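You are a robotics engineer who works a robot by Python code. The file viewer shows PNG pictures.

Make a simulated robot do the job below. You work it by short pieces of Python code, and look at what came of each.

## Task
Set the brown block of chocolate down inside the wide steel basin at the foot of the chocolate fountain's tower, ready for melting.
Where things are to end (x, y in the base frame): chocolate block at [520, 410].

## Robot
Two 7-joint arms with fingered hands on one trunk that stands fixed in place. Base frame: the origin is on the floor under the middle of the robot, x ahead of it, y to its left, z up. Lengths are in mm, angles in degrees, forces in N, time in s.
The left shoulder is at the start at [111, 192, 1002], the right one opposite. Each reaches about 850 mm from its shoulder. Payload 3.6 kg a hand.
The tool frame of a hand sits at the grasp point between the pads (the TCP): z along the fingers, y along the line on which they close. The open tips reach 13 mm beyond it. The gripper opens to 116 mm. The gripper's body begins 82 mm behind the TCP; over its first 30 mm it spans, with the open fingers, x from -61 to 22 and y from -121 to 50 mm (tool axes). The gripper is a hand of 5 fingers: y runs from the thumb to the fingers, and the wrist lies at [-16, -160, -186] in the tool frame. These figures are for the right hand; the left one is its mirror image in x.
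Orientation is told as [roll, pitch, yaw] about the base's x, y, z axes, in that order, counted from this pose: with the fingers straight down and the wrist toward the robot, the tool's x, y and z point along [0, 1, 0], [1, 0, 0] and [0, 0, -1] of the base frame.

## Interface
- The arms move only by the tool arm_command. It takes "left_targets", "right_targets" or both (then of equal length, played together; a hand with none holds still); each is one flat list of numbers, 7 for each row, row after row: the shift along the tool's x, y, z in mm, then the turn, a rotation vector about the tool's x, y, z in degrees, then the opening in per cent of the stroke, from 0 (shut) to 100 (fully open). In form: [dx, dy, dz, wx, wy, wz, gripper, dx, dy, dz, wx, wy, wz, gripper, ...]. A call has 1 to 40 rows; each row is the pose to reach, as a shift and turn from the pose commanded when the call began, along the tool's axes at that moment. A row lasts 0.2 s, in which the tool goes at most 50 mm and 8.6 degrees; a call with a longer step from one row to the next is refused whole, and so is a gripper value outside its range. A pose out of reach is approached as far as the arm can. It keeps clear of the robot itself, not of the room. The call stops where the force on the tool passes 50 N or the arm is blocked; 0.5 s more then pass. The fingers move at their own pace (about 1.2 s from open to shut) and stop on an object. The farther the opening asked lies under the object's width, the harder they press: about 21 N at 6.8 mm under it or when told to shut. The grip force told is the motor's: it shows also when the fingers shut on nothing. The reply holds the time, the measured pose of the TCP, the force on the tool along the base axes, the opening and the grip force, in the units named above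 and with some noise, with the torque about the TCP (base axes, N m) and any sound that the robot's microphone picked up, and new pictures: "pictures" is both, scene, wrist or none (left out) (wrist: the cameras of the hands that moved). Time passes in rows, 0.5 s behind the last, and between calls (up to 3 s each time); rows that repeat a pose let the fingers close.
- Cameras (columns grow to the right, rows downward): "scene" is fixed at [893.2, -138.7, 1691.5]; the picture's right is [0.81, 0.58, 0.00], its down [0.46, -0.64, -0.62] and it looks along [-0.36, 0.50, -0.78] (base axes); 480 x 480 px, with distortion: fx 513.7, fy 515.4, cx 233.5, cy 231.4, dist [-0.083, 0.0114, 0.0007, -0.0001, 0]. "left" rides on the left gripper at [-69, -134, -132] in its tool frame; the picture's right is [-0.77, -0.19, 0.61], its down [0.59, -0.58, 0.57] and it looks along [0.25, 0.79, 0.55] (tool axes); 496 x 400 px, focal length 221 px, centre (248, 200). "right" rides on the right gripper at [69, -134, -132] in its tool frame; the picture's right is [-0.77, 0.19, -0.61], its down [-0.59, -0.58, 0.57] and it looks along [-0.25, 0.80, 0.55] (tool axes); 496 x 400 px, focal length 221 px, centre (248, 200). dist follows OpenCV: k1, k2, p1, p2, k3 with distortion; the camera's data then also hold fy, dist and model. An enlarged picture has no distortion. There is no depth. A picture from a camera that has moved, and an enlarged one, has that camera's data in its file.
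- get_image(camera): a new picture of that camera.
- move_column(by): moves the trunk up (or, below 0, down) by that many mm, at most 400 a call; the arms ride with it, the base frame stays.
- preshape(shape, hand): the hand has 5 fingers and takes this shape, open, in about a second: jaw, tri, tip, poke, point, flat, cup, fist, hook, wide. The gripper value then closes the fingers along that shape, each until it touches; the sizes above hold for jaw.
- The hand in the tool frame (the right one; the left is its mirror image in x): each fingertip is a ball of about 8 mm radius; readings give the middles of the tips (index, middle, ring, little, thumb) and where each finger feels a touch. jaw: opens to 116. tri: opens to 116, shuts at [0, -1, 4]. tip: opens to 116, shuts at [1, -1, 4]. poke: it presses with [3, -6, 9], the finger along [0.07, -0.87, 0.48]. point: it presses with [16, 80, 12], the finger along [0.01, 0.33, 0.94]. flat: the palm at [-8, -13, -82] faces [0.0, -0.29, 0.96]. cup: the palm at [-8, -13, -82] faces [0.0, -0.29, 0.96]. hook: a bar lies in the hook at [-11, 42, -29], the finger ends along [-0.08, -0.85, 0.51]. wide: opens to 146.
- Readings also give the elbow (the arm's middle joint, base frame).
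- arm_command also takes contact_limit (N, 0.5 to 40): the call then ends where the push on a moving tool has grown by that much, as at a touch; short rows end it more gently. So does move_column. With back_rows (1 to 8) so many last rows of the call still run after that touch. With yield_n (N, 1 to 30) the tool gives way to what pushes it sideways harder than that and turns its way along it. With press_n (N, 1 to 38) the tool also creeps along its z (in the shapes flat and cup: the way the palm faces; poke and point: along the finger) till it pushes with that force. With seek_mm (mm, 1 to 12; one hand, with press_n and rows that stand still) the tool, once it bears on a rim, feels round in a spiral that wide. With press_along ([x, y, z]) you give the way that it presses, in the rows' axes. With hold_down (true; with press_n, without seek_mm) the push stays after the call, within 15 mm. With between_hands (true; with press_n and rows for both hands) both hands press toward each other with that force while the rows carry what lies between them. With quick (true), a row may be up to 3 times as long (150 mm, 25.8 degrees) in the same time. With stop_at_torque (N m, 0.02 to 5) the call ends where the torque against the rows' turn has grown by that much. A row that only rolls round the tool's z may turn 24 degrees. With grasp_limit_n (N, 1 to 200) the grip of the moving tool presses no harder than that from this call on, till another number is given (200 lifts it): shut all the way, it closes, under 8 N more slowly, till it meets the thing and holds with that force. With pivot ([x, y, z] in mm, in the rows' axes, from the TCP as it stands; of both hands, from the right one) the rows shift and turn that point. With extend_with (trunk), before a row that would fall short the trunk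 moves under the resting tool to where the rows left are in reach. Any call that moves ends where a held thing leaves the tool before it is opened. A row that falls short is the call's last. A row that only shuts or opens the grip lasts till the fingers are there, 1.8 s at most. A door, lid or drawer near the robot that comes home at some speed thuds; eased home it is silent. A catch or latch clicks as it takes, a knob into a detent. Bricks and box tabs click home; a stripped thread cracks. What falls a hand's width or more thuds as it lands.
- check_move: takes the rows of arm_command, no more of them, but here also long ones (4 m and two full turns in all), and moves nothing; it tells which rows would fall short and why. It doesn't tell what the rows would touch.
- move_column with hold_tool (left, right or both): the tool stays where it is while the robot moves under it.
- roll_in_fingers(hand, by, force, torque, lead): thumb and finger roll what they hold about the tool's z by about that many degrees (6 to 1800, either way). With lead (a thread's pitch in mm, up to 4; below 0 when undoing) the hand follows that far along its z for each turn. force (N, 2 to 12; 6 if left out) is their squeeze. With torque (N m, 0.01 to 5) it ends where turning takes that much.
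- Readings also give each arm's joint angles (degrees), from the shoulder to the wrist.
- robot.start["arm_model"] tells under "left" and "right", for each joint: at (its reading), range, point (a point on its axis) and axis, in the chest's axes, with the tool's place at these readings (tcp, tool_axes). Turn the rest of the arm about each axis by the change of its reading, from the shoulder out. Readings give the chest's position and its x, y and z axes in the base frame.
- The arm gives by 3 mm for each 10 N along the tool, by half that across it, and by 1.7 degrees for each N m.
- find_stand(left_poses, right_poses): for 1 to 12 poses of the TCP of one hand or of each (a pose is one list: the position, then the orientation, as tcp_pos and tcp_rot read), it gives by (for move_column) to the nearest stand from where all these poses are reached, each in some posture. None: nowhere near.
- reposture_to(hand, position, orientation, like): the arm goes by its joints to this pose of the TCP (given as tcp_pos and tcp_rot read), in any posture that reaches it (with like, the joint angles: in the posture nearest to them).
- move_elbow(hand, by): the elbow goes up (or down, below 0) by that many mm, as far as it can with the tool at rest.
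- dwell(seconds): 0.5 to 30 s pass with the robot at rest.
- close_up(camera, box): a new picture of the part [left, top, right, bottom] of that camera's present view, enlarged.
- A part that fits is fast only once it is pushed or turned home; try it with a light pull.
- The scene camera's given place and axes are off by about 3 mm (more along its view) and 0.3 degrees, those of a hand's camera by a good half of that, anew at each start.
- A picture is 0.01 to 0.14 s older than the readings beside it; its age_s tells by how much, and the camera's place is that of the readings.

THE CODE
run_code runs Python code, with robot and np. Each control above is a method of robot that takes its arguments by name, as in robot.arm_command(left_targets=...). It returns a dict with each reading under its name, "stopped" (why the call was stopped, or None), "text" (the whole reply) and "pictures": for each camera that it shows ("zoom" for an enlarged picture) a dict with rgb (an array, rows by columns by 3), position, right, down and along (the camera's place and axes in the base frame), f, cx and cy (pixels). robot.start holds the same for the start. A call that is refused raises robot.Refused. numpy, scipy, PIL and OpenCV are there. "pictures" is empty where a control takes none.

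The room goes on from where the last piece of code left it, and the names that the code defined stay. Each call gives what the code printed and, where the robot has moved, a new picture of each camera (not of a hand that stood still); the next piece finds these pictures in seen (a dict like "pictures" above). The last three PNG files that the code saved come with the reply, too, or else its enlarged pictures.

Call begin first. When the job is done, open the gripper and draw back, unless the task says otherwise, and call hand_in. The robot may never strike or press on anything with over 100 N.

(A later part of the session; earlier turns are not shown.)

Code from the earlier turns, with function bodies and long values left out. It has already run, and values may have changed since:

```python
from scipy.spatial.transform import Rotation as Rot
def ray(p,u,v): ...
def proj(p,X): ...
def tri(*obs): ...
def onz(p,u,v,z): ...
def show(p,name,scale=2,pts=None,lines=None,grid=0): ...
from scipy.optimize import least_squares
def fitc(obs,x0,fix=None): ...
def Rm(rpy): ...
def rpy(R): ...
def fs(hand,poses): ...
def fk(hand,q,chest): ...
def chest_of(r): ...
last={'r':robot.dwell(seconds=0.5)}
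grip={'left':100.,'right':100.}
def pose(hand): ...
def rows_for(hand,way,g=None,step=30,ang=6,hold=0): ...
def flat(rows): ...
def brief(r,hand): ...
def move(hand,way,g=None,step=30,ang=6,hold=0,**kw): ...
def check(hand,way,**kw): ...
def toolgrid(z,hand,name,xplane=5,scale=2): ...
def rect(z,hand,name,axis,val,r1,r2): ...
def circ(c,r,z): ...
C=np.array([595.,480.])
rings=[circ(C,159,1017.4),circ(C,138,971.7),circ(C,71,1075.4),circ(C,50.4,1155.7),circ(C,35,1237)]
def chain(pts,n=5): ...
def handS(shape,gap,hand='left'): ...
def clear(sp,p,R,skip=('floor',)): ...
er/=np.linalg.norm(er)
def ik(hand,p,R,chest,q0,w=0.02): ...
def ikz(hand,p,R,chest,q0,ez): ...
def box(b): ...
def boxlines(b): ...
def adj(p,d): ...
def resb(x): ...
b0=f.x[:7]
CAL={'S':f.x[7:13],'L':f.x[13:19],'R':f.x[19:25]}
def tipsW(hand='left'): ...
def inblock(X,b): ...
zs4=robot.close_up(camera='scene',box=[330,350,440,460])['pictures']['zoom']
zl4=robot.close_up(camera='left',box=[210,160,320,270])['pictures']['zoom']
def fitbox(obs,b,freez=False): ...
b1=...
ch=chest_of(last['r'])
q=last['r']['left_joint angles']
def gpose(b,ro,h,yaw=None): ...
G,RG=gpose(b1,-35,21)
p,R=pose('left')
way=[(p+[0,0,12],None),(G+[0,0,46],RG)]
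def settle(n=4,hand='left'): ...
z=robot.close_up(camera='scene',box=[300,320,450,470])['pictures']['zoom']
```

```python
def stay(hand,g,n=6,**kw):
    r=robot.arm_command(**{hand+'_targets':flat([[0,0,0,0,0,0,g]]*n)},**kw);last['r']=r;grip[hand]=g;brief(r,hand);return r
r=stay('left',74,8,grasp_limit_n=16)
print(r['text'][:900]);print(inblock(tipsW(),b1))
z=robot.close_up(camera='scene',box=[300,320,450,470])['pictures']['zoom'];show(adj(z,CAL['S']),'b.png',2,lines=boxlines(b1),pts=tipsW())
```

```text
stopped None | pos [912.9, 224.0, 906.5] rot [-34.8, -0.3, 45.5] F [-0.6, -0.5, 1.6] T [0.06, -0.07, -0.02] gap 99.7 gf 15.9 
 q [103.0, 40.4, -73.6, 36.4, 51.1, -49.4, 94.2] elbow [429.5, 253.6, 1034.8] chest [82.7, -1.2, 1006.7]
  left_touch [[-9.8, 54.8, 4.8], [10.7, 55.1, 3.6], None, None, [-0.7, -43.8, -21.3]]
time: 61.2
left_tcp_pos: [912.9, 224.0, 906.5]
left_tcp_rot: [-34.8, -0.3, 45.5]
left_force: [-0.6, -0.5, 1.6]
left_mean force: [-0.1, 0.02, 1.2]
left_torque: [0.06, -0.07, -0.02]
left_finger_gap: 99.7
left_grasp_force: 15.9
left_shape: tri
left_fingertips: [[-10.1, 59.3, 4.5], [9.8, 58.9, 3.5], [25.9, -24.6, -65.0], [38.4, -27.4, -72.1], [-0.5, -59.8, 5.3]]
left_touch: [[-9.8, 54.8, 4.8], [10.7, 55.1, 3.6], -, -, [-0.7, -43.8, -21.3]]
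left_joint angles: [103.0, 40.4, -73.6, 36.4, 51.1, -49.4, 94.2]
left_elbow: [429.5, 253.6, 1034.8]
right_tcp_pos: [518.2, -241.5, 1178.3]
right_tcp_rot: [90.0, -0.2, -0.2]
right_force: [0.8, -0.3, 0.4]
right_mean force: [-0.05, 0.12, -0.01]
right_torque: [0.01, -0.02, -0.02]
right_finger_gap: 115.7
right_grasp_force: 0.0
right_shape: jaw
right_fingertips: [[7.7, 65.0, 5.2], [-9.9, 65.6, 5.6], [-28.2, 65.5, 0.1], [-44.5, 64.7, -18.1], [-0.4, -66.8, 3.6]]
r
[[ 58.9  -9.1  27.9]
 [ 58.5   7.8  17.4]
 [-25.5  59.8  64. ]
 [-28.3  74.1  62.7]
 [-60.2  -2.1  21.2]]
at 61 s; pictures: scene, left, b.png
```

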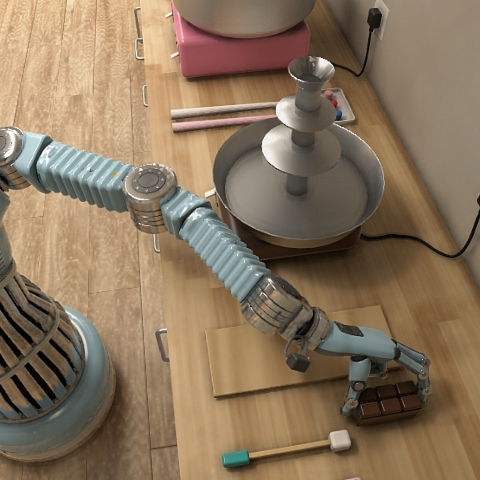

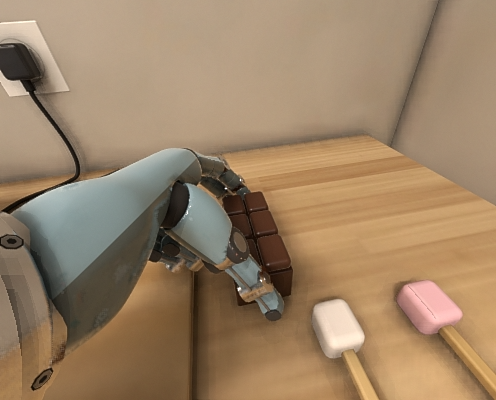

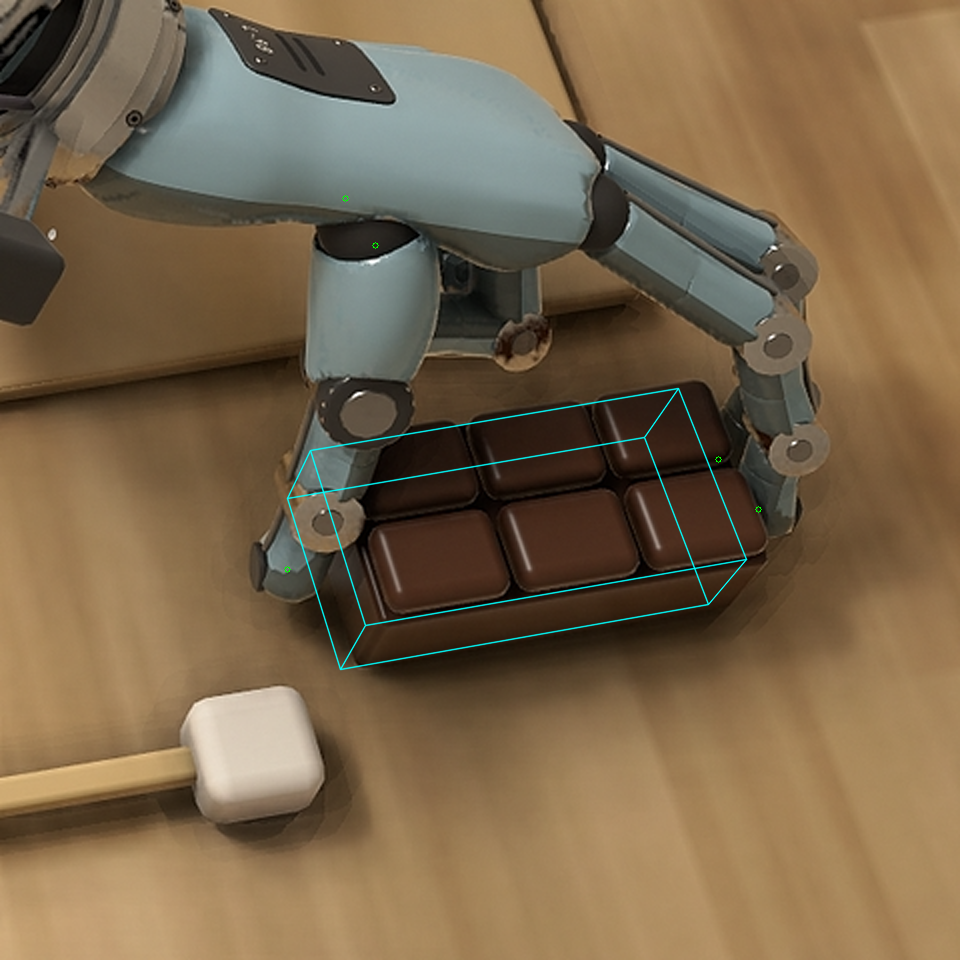

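```python
p,R=pose('left');pg1,Rg1=p.copy(),R.copy()
r=move('left',[(p+[-8,-8,20],None)],step=6,hold=4)
print(r['left_mean force'],r['left_fingertips'])
zs5=robot.close_up(camera='scene',box=[320,340,450,470])['pictures']['zoom'];show(zs5,'a.png',2)
zl5=robot.close_up(camera='left',box=[190,170,350,330])['pictures']['zoom'];show(zl5,'b.png',2)
```

```text
stopped None | pos [905.6, 219.4, 927.6] rot [-34.7, 0.2, 45.6] F [-0.4, -0.5, -2.4] T [0.01, 0.01, 0.02] gap 98.5 gf 15.9 
 q [103.8, 51.5, -71.9, 59.0, 47.0, -59.7, 103.4] elbow [414.9, 309.2, 1058.7] chest [116.1, -0.5, 1008.8]
  left_touch [[-8.5, 50.9, 4.3], [9.6, 51.6, 5.6], None, None, [-1.1, -47.5, -19.9]]
[-0.7, -0.28, -2.32] [[-8.7, 56.5, 4.8], [10.3, 56.1, 4.4], [25.9, -24.6, -65.0], [38.4, -27.4, -72.1], [0.2, -56.8, 6.1]]
at 64 s; pictures: scene, left, a.png, b.png
```

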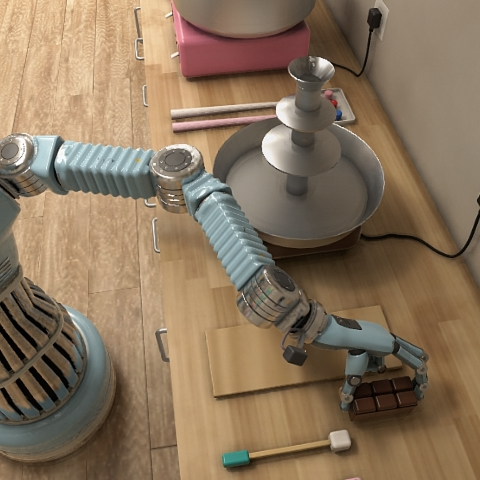

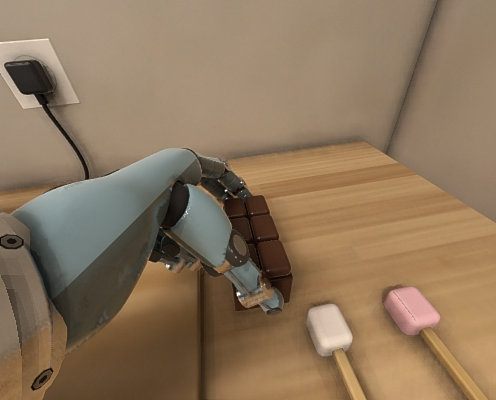

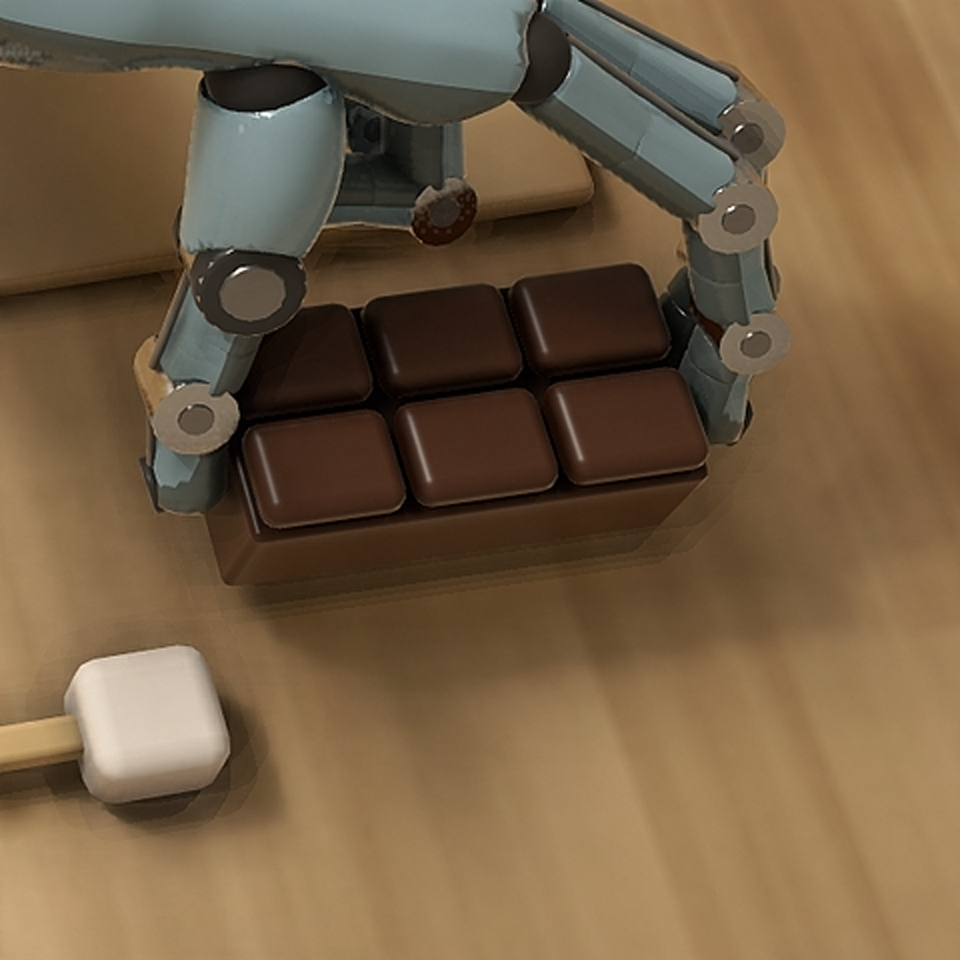

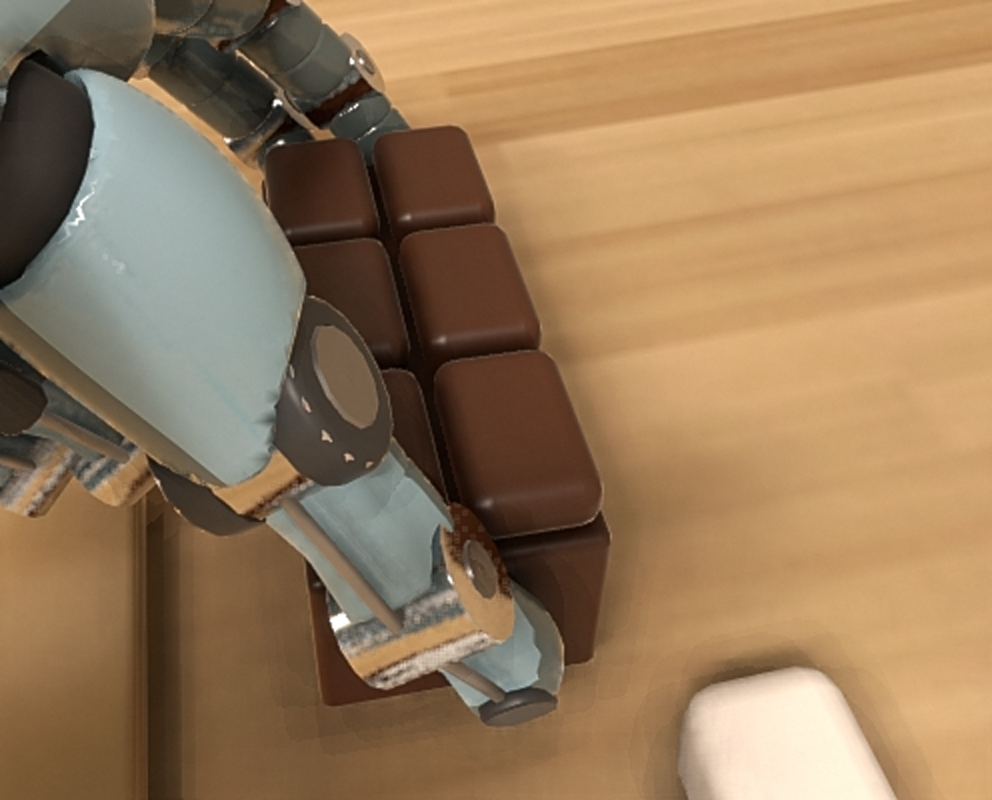

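```python
def armS(q,ch):
    pts=fk('left',q,ch)[2];return np.array(chain([np.r_[pts[2],55],np.r_[pts[3],55],np.r_[pts[4],50],np.r_[pts[5],50]],8))
def armclear(q,ch):
    sp=armS(q,ch);c=clear(sp,np.zeros(3),np.eye(3));k=min(c,key=lambda k:c[k][0]);return k,round(c[k][0]),'above counter',round((sp[:,2]-sp[:,3]).min()-881)
def uw(u,w): return np.array([(u+w)/2**.5,(u-w)/2**.5])
ch=chest_of(last['r']);q=last['r']['left_joint angles'];print('now',armclear(q,ch),ch[1][:,0])
for u in [620,650]:
  for yaw in [20,30]:
    for ro in [-35,30]:
      for c_ in (ch,):
        for ez in [1030,1090]:
            qq,e,pts=ikz('left',np.r_[uw(u,367),912],Rm([ro,0,yaw]),c_,q,ez);print(u,yaw,ro,qq,e,pts[3],armclear(qq,c_))
```

```text
now ('out', 7, 'above counter', 92) [ 9.52e-01  1.00e-04 -3.06e-01]
620 20 -35 [ 76.  83. -48. 119.  49. -59. 103.] 0.0 [ 318.  456. 1030.] ('out', 6, 'above counter', 79)
620 20 -35 [102.  89. -80. 120.  48. -49. 113.] 0.0 [ 313.  449. 1090.] ('out', 31, 'above counter', 105)
620 20 30 [ 101.   50.  -63.   98.   39. -114.   59.] 1.3 [ 448.  308. 1037.] ('out', 15, 'above counter', 87)
620 20 30 [ 112.   54.  -80.   98.   51. -106.   68.] 0.0 [ 441.  306. 1090.] ('out', 46, 'above counter', 106)
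620 30 -35 [ 81.  79. -52. 122.  43. -72. 115.] 0.0 [ 339.  442. 1030.] ('out', 8, 'above counter', 80)
620 30 -35 [104.  84. -80. 122.  44. -63. 125.] 0.0 [ 332.  437. 1090.] ('out', 39, 'above counter', 105)
620 30 30 [ 108.   48.  -74.   90.   47. -114.   69.] 5.5 [ 454.  285. 1067.] ('out', 38, 'above counter', 98)
620 30 30 [ 114.   48.  -82.   89.   53. -112.   73.] 0.0 [ 451.  279. 1090.] ('out', 60, 'above counter', 108)
650 20 -35 [ 76.  83. -48. 113.  52. -55.  98.] 0.0 [ 318.  456. 1030.] ('out', -6, 'above counter', 79)
650 20 -35 [102.  89. -81. 114.  51. -45. 108.] 0.0 [ 313.  449. 1090.] ('out', 17, 'above counter', 105)
650 20 30 [  99.   51.  -61.   93.   36. -111.   54.] 0.0 [ 446.  313. 1030.] ('out', 9, 'above counter', 84)
650 20 30 [ 112.   55.  -81.   94.   50. -102.   64.] 0.0 [ 438.  313. 1090.] ('out', 45, 'above counter', 107)
650 30 -35 [ 81.  80. -52. 116.  44. -67. 111.] 0.0 [ 335.  445. 1030.] ('out', 1, 'above counter', 81)
650 30 -35 [104.  85. -81. 117.  45. -58. 121.] 0.0 [ 329.  439. 1090.] ('out', 31, 'above counter', 105)
650 30 30 [ 103.   47.  -66.   85.   39. -114.   61.] 2.3 [ 455.  288. 1043.] ('out', 25, 'above counter', 89)
650 30 30 [ 114.   49.  -83.   85.   52. -107.   69.] 0.0 [ 449.  285. 1090.] ('out', 58, 'above counter', 108)
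at 64 s; pictures: none, as the robot has not moved
```

```python
r=robot.move_elbow(hand='left',by=70);last['r']=r;brief(r,'left');print(armclear(r['left_joint angles'],chest_of(r)))
p,R=pose('left')
r=move('left',[((890,212,950),None),((850,200,955),None)],step=15,hold=2);print(armclear(r['left_joint angles'],chest_of(r)))
```

```text
stopped None | pos [910.0, 217.0, 924.5] rot [-34.9, 0.0, 45.1] F [-0.6, -0.2, -2.9] T [0.03, -0.04, 0.02] gap 98.9 gf 15.6 
 q [122.3, 38.1, -133.7, 40.6, 97.7, -32.8, 103.1] elbow [418.8, 227.8, 1116.9] chest [85.7, -0.8, 1009.5]
  left_touch [[-9.4, 51.5, 5.2], [10.0, 51.4, 3.7], None, None, [-0.9, -46.3, -19.0]]
('out', 85, 'above counter', 124)
stopped None | pos [852.7, 198.6, 952.4] rot [-34.6, 0.3, 45.1] F [-1.2, -0.4, -2.4] T [0.02, -0.09, 0.04] gap 98.7 gf 16.1 
 q [131.7, 52.5, -123.9, 71.6, 70.4, -44.7, 124.7] elbow [382.7, 286.1, 1172.7] chest [95.7, 0.4, 1011.5]
  left_touch [[-9.4, 49.9, 4.6], [10.1, 51.8, 5.2], None, None, [0.7, -45.1, -16.8]]
('out', 104, 'above counter', 142)
at 68 s; pictures: scene, right, left
```

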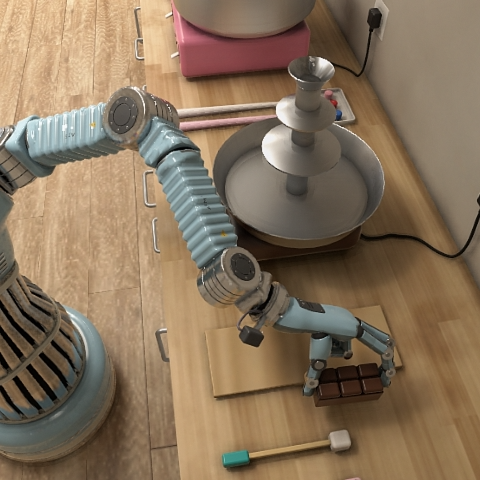

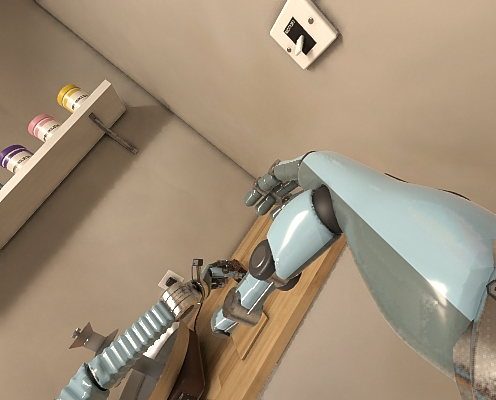

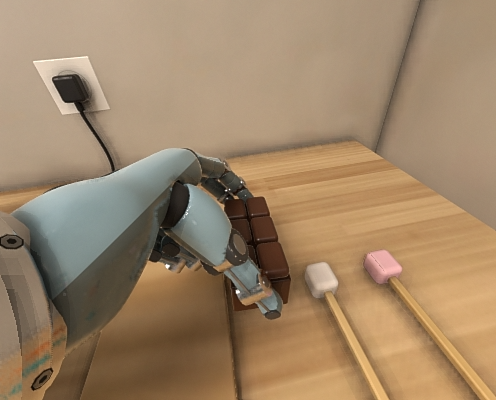

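```python
M=uw(628,370);print(M)
way=[((M[0],M[1],940),[-35,0,22])]
check('left',way,step=20,ang=4)
r=move('left',way,step=20,ang=4,hold=2);print(armclear(r['left_joint angles'],chest_of(r)),r['left_mean force'])
zs6=robot.close_up(camera='scene',box=[190,280,340,430])['pictures']['zoom'];show(zs6,'a.png',2)
zl6=robot.close_up(camera='left',box=[190,170,350,330])['pictures']['zoom'];show(zl6,'b.png',2)
```

```text
[705.69256762 182.43354955]
8 every row is in reach
left fingertips at the last pose, as now bent (base frame): [[754.0, 195.0, 944.0], [749.0, 210.0, 933.0], [653.0, 228.0, 980.0], [646.0, 240.0, 979.0], [645.0, 159.0, 936.0]]
stopped None | pos [700.3, 183.3, 941.2] rot [-35.3, -0.5, 22.2] F [0.9, -0.6, -2.6] T [0.0, -0.01, -0.02] gap 99.6 gf 15.7 
 q [136.7, 80.7, -122.6, 111.0, 50.9, -37.1, 123.7] elbow [289.1, 408.3, 1169.4] chest [82.5, 0.7, 1007.6]
  left_touch [[-9.3, 52.6, 5.3], [9.5, 53.8, 4.9], None, None, [-1.1, -45.1, -14.4]]
('out', 69, 'above counter', 138) [-0.06, -0.02, -2.65]
at 71 s; pictures: scene, right, left, a.png, b.png
```

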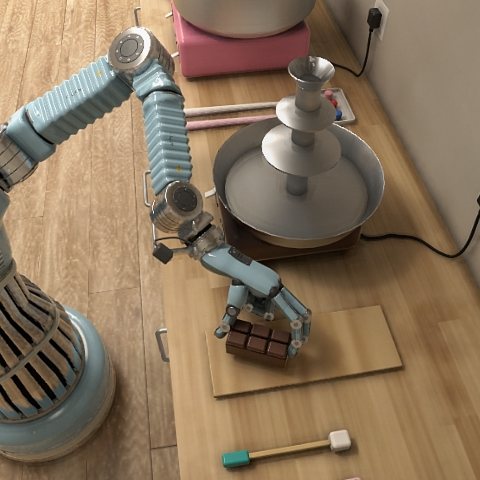

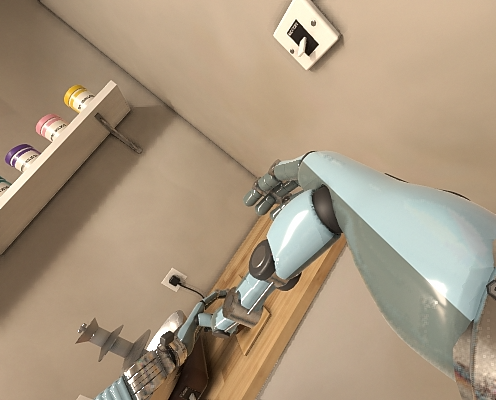

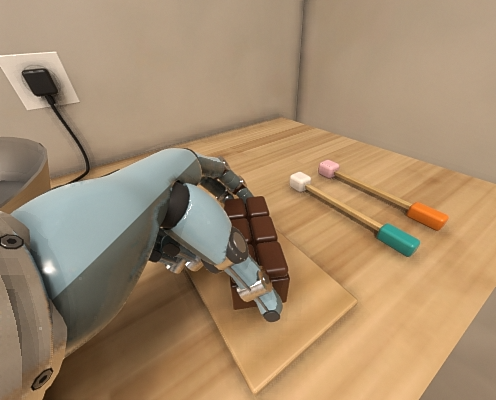

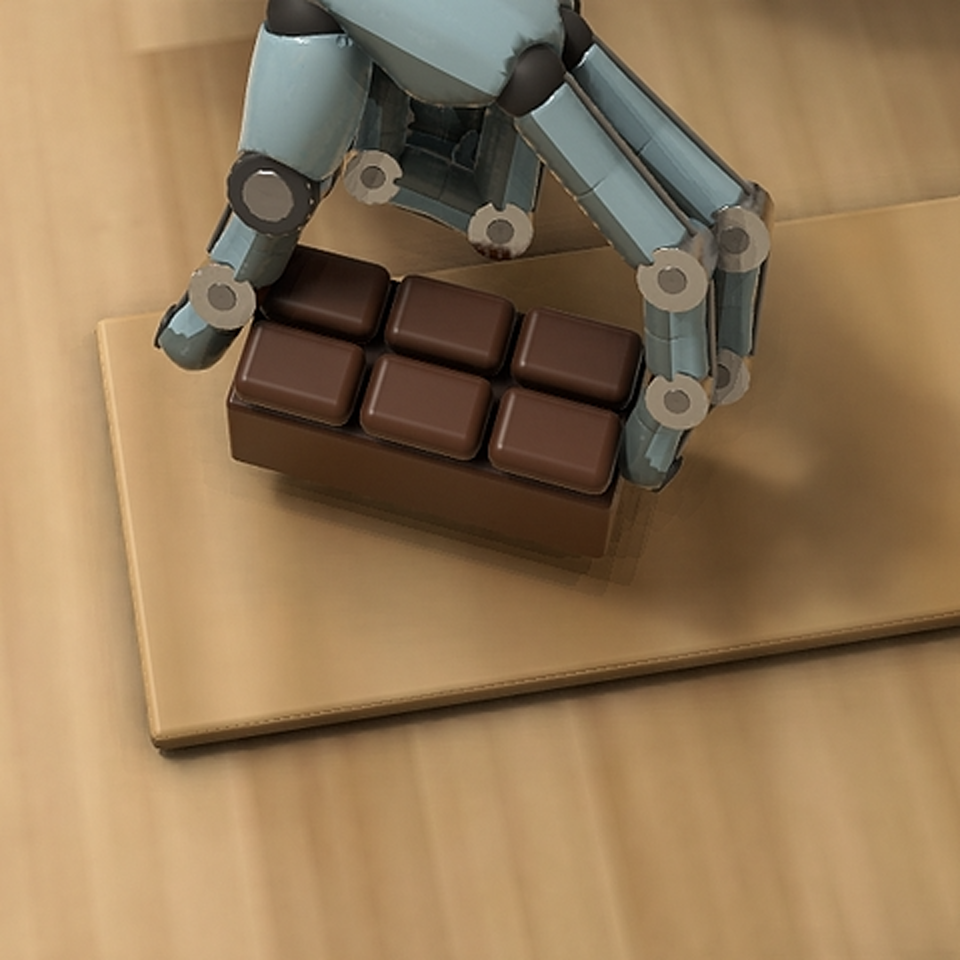

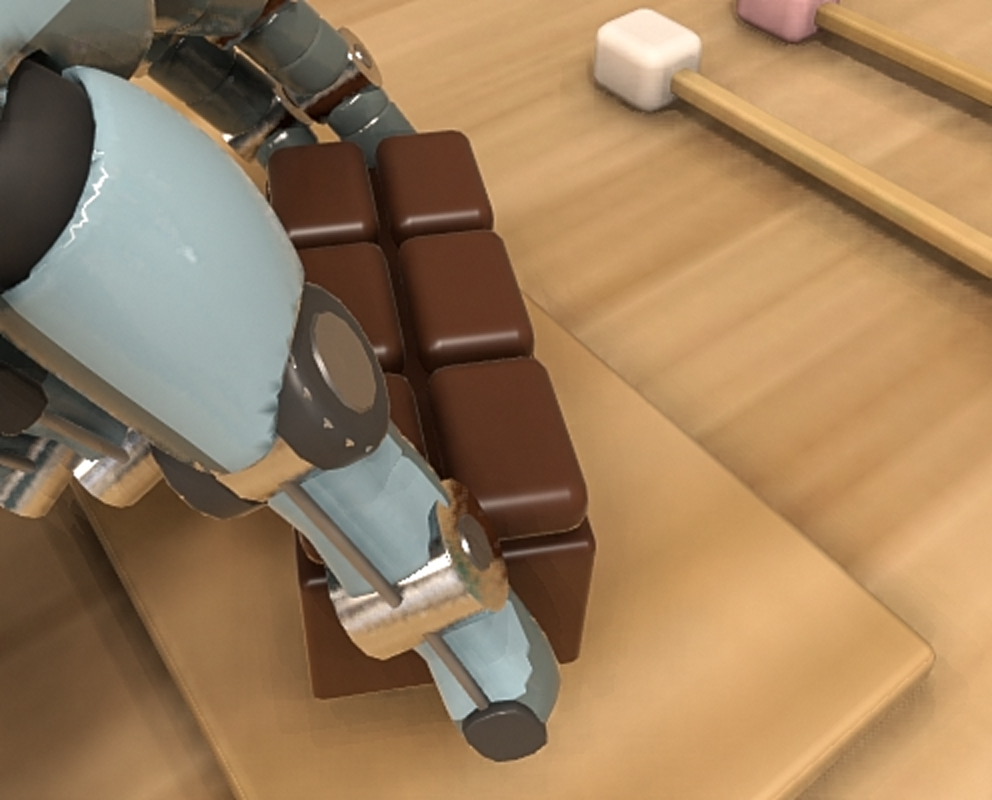

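```python
p,R=pose('left')
r=move('left',[(p+[3,0,-18],None),(p+[3,0,-34],None)],step=5,contact_limit=3.5)
r=robot.dwell(seconds=0.5);last['r']=r;brief(r,'left');print(r['left_mean force'])
zs6=robot.close_up(camera='scene',box=[190,280,340,430])['pictures']['zoom'];show(zs6,'a.png',2)
```

```text
stopped stopped in row 7 (left hand): the force on the tool changed by as much as was asked; the commanded pose now lies on the row's line, as far along as the tool got | pos [703.0, 184.2, 922.3] rot [-35.3, -0.4, 22.2] F [-1.4, 0.0, -1.1] T [-0.08, 0.09, 0.01] gap 99.0 gf 15.7 
 q [133.0, 80.3, -121.1, 111.0, 47.0, -36.9, 126.7] elbow [298.3, 408.1, 1161.1] chest [82.1, 0.6, 1007.6]
  left_touch [[-8.8, 51.7, 5.0], [9.5, 52.8, 5.6], None, None, [-1.2, -45.5, -15.0]]
stopped None | pos [702.6, 183.9, 923.5] rot [-35.3, -0.4, 22.2] F [-0.9, -0.8, -2.0] T [-0.02, 0.06, 0.02] gap 98.0 gf 16.1 
 q [133.0, 80.4, -121.1, 111.2, 46.8, -37.0, 126.8] elbow [296.2, 405.8, 1162.1] chest [82.2, 0.6, 1007.7]
  left_touch [[-8.9, 49.5, 5.5], [10.5, 51.0, 4.8], None, None, [-1.4, -47.3, -14.6]]
[0.15, -0.27, -0.63]
at 73 s; pictures: scene, left, a.png
```

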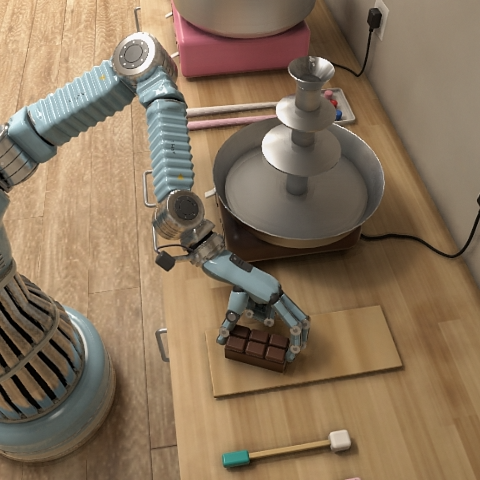

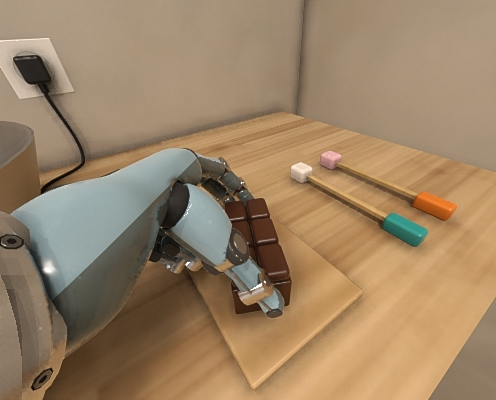

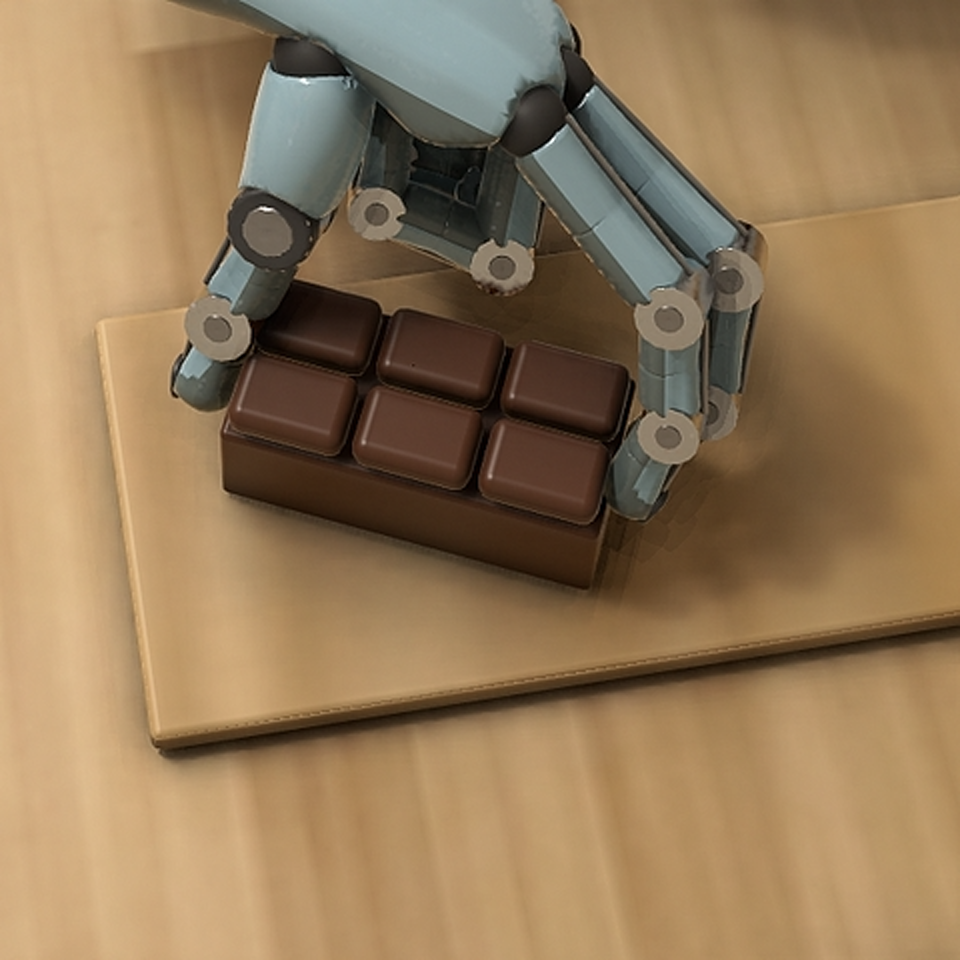

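```python
p,R=pose('left')
r=move('left',[(p+[0,0,-8],None)],step=2,contact_limit=4)
r=robot.dwell(seconds=0.5);last['r']=r;brief(r,'left');print(r['left_mean force'])
for g in [84,88,93,100]: r=stay('left',g,2)
zs7=robot.close_up(camera='scene',box=[190,280,340,430])['pictures']['zoom'];show(zs7,'a.png',2)
zl7=robot.close_up(camera='left',box=[190,170,350,330])['pictures']['zoom'];show(zl7,'b.png',2)
```

```text
stopped stopped in row 3 (left hand): the force on the tool changed by as much as was asked; the commanded pose now lies on the row's line, as far along as the tool got | pos [701.9, 184.7, 922.1] rot [-35.3, -0.4, 22.2] F [0.6, 0.7, -0.4] T [-0.01, 0.09, -0.02] gap 98.9 gf 15.6 
 q [132.7, 80.3, -120.8, 110.9, 47.0, -36.9, 126.5] elbow [297.0, 408.9, 1160.7] chest [82.1, 0.6, 1007.6]
  left_touch [[-9.6, 51.1, 5.1], [8.7, 51.0, 5.4], None, None, [-0.7, -47.1, -15.2]]
stopped None | pos [701.7, 184.2, 922.1] rot [-35.3, -0.4, 22.2] F [-0.9, 0.0, 0.3] T [-0.05, 0.1, -0.01] gap 98.7 gf 16.0 
 q [132.7, 80.3, -120.8, 111.0, 47.0, -37.0, 126.5] elbow [297.0, 408.9, 1160.7] chest [82.0, 0.5, 1007.7]
  left_touch [[-9.1, 51.9, 5.8], [10.6, 51.9, 4.5], None, None, [-1.0, -45.7, -15.2]]
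[-0.46, 0.16, -0.11]
stopped None | pos [702.0, 184.6, 922.3] rot [-35.3, -0.4, 22.2] F [0.3, 0.4, 0.0] T [-0.05, 0.15, 0.0] gap 98.7 gf 4.7 
 q [132.7, 80.3, -120.9, 110.9, 47.1, -37.0, 126.5] elbow [297.0, 408.9, 1160.7] chest [82.1, 0.6, 1007.7]
  left_touch [[-8.3, 50.0, 4.5], [9.3, 51.1, 4.2], None, None, [0.2, -46.6, -14.6]]
stopped None | pos [700.5, 183.5, 922.9] rot [-35.3, -0.6, 22.2] F [0.7, -0.4, 0.1] T [0.0, -0.02, -0.01] gap 101.4 gf 0.1 
 q [132.6, 80.4, -120.7, 111.3, 46.5, -37.3, 126.9] elbow [296.7, 408.7, 1160.4] chest [82.1, 0.6, 1007.7]
stopped None | pos [701.8, 182.9, 922.3] rot [-35.3, -0.6, 22.2] F [0.8, -0.8, 0.4] T [-0.02, 0.02, 0.02] gap 106.3 gf 0.0 
 q [132.5, 80.4, -120.6, 111.5, 46.3, -37.4, 127.1] elbow [294.7, 406.4, 1162.3] chest [82.0, 0.6, 1007.7]
stopped None | pos [701.8, 183.0, 922.3] rot [-35.3, -0.6, 22.2] F [0.3, 0.0, 0.3] T [0.01, 0.02, 0.01] gap 116.0 gf 0.0 
 q [132.6, 80.4, -120.6, 111.5, 46.3, -37.4, 127.1] elbow [294.7, 406.4, 1162.3] chest [82.1, 0.6, 1007.7]
at 80 s; pictures: scene, left, a.png, b.png
```

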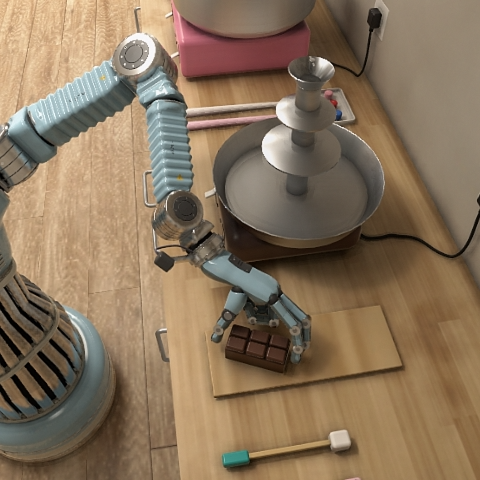

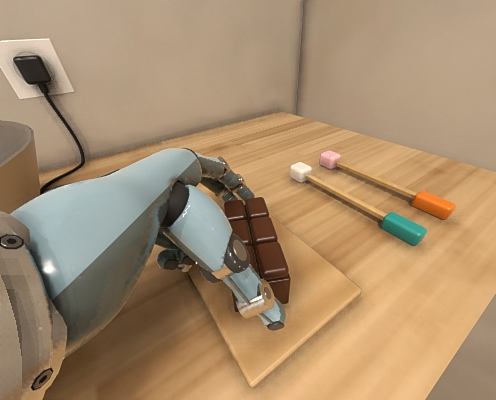

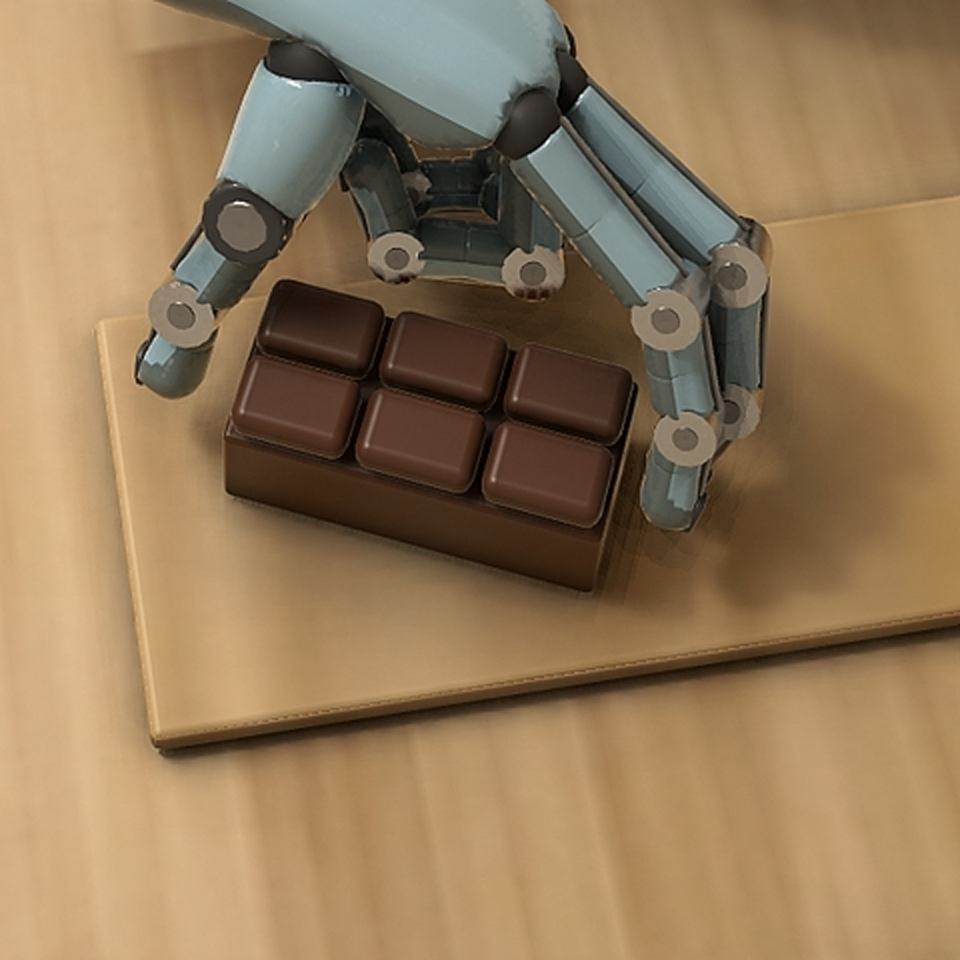

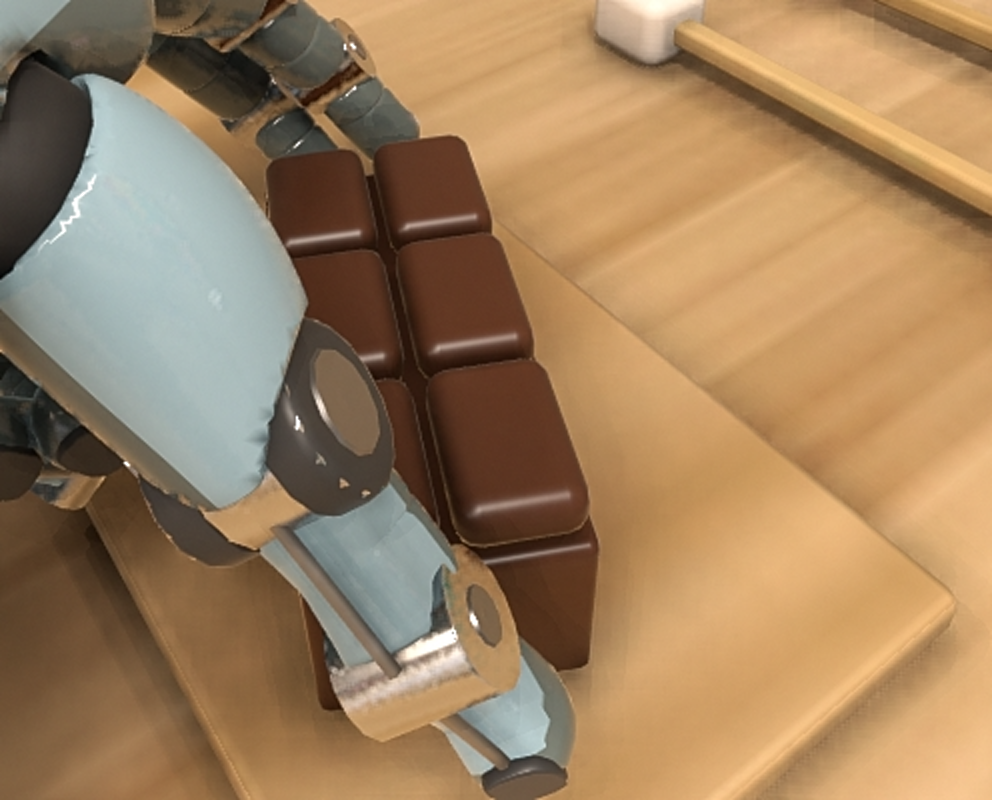

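```python
b2=fitbox([('S',zs7,(-1,-1,0),226,494),('S',zs7,(-1,-1,1),224,430),('S',zs7,(1,-1,1),603,540),('S',zs7,(1,-1,0),592,593),('S',zs7,(1,1,1),640,383),
 ('L',zl7,(-1,1,0),320,710),('L',zl7,(-1,-1,0),589,666),('L',zl7,(-1,-1,1),599,541)],np.r_[705,183,888,22,b0[4:]],freez=True);print(b2.round(1))
print(inblock(tipsW(),b2), inblock(pose('left')[0][None],b2))
print('board corner',tri((adj(zs7,CAL['S']),157/2,738/2),(adj(zl7,CAL['L']),955/2,600/2)))
b5=fitbox([('S',zs5,(-1,-1,0),226,586),('S',zs5,(-1,-1,1),260,540),('S',zs5,(1,-1,1),709,470),('S',zs5,(1,-1,0),657,525),
 ('L',zl5,(-1,1,0),324,707),('L',zl5,(-1,-1,0),594,661),('L',zl5,(-1,-1,1),611,536)],np.r_[905,215,900,45,b0[4:]],freez=True);print(b5.round(1),'TCP z 927.6')
```

```text
res 1.3
[705.4 183.3 892.4  19.1  97.6  44.1  33.5]
[[ 61.1  -6.6  32.1]
 [ 60.7   8.5  21. ]
 [-34.   49.5  58. ]
 [-36.3  63.6  57.5]
 [-70.3  -4.7  25.8]] [[-3.5  0.9 29.9]]
board corner (array([690.6,  84.1, 888.3]), [0.4, 0.4])
res 1.5
[908.4 220.  900.4  43.7  97.6  44.1  33.5] TCP z 927.6
at 80 s; pictures: none, as the robot has not moved
```

```python
def pathclear(way,shape='jaw',gap=116,extra=None,start=None):
    sp,nm=handS(shape,gap)
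    if extra is not None: sp=np.vstack([sp,extra]);nm=nm+['block']*len(extra)
    p,R=pose('left') if start is None else start
    for P_,Q in way:
        P_=np.array(P_,float);Q=R if Q is None else (Rm(Q) if np.ndim(Q)==1 else Q);rv=Rot.from_matrix(R.T@Q).as_rotvec();best={}
        for t in np.linspace(0,1,15):
            c=clear(sp,p+(P_-p)*t,R@Rot.from_rotvec(rv*t).as_matrix())
            for k,v in c.items():
                if k not in best or v[0]<best[k][0]: best[k]=(round(float(v[0]),1),nm[v[1]],round(float(t),2))
        print('  to',P_.round(),{k:v for k,v in best.items() if v[0]<60});p,R=P_,Q
p,R=pose('left')
r=move('left',[(p+[0,0,60],None)],step=15,hold=1)
r=move('left',[((690,170,1010),[0,0,15])],hold=1)
last['r']=robot.preshape(shape='jaw',hand='left')
HOV=np.r_[C+er*150,1090];RP=[30,0,-44]
way=[((600,200,1080),[20,0,-10]),((510,290,1090),[30,0,-35]),(HOV,RP)]
pathclear(way);check('left',way)
check('left',way+[(np.r_[C+er*110,1050],RP),(np.r_[C+er*102,998],RP)])
```

```text
stopped None | pos [703.6, 182.6, 982.0] rot [-35.3, -0.6, 22.4] F [-0.4, 0.4, 1.1] T [0.02, 0.0, 0.04] gap 116.0 gf 0.1 
 q [141.9, 81.1, -122.2, 108.5, 61.5, -38.3, 114.6] elbow [282.4, 403.0, 1185.7] chest [82.3, -0.6, 1007.4]
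stopped None | pos [689.1, 171.6, 1011.0] rot [0.3, 0.0, 14.9] F [-0.6, 0.3, -0.6] T [-0.02, -0.03, 0.01] gap 116.0 gf 0.1 
 q [147.8, 65.6, -118.9, 96.9, 81.3, -61.7, 77.0] elbow [314.4, 335.9, 1227.1] chest [81.3, -0.1, 1010.0]
  to [ 600.  200. 1080.] {}
  to [ 510.  290. 1090.] {}
  to [ 485.  378. 1090.] {'wall': (57.1, 'index', 1.0), 'out': (56.8, 'index', 1.0)}
15 every row is in reach
left fingertips at the last pose, as now bent (base frame): [[528.0, 329.0, 1081.0], [539.0, 340.0, 1090.0], [547.0, 351.0, 1102.0], [549.0, 358.0, 1124.0], [437.0, 426.0, 1086.0]]
19 every row is in reach
left fingertips at the last pose, as now bent (base frame): [[563.0, 361.0, 989.0], [574.0, 372.0, 998.0], [583.0, 382.0, 1011.0], [585.0, 388.0, 1034.0], [473.0, 458.0, 993.0]]
at 84 s; pictures: scene, left
```

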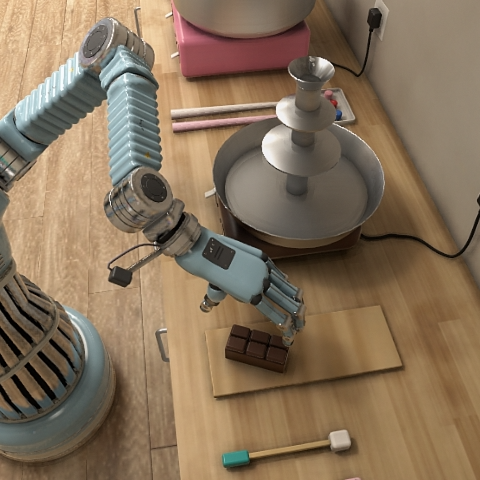

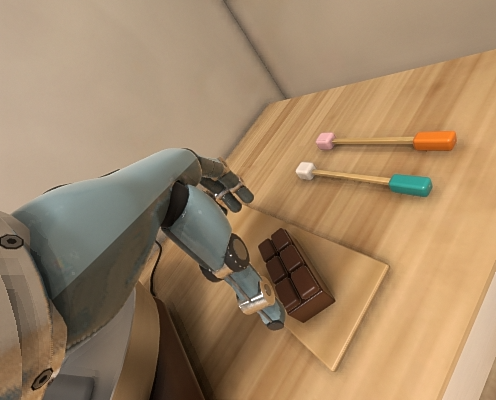

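```python
zl8=robot.close_up(camera='left',box=[230,210,370,350])['pictures']['zoom']
for w in way:
    r=move('left',[w],hold=1);print(armclear(r['left_joint angles'],chest_of(r)))
r=robot.dwell(seconds=0.5);last['r']=r
Lh=robot.get_image(camera='left')['pictures']['left'];show(adj(Lh,CAL['L']),'a.png',2,lines=rings)
```

```text
stopped None | pos [599.6, 197.4, 1081.3] rot [19.9, -0.2, -10.1] F [-0.4, 0.0, -0.4] T [0.02, 0.0, -0.03] gap 115.8 gf 0.0 
 q [152.0, 82.2, -103.9, 111.4, 82.6, -73.1, 41.7] elbow [257.3, 400.0, 1214.8] chest [82.5, -0.2, 1006.2]
('out', 215, 'above counter', 148)
stopped None | pos [512.1, 291.0, 1090.6] rot [30.2, 0.0, -35.4] F [-1.0, 0.2, 0.6] T [0.0, -0.02, 0.05] gap 115.8 gf 0.1 
 q [151.7, 113.7, -94.5, 122.4, 96.1, -69.7, -5.0] elbow [142.1, 483.8, 1120.3] chest [82.2, 0.2, 1007.7]
('out', 216, 'above counter', 118)
stopped None | pos [482.0, 379.6, 1088.5] rot [29.8, -0.2, -43.5] F [-0.5, 0.4, 0.4] T [-0.01, 0.0, 0.02] gap 115.8 gf 0.0 
 q [150.5, 125.7, -93.2, 111.4, 110.3, -73.2, -35.4] elbow [96.4, 488.3, 1072.1] chest [82.1, 0.3, 1007.7]
('crown', 204, 'above counter', 104)
at 89 s; pictures: scene, left, a.png
```

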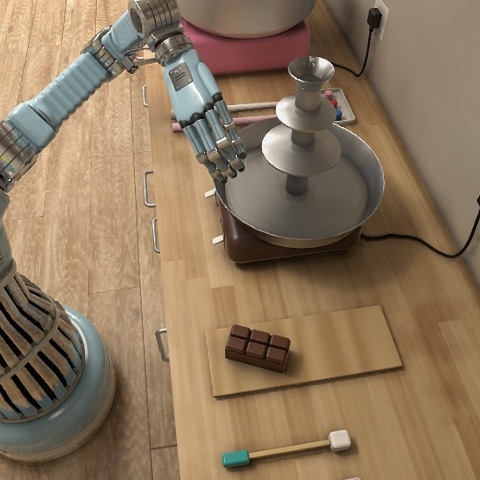

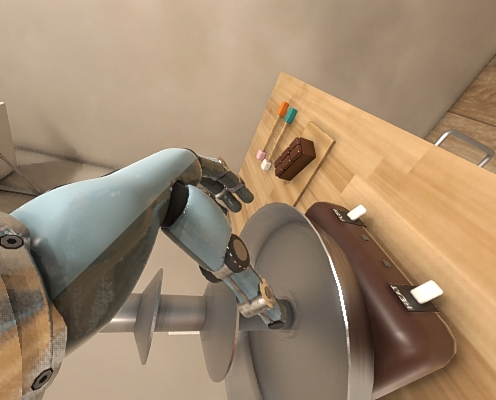

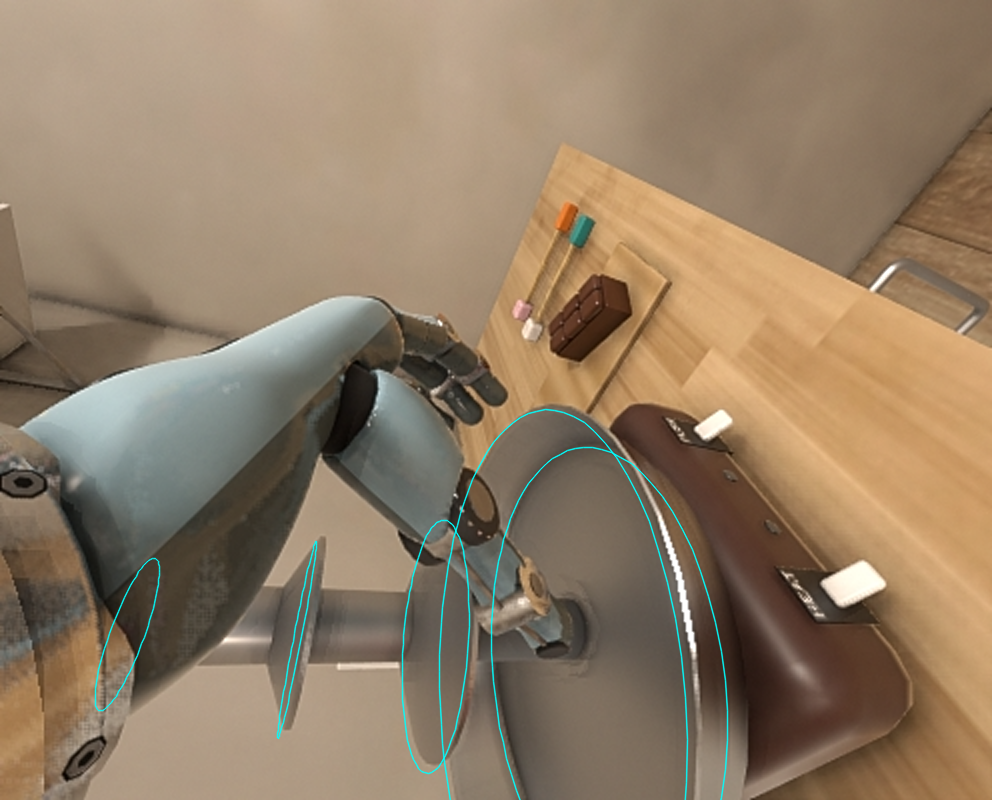

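```python
zh=robot.close_up(camera='left',box=[120,190,380,400])['pictures']['zoom'];show(zh,'a.png',2,grid=50)
```

```text
at 89 s; pictures: a.png
```

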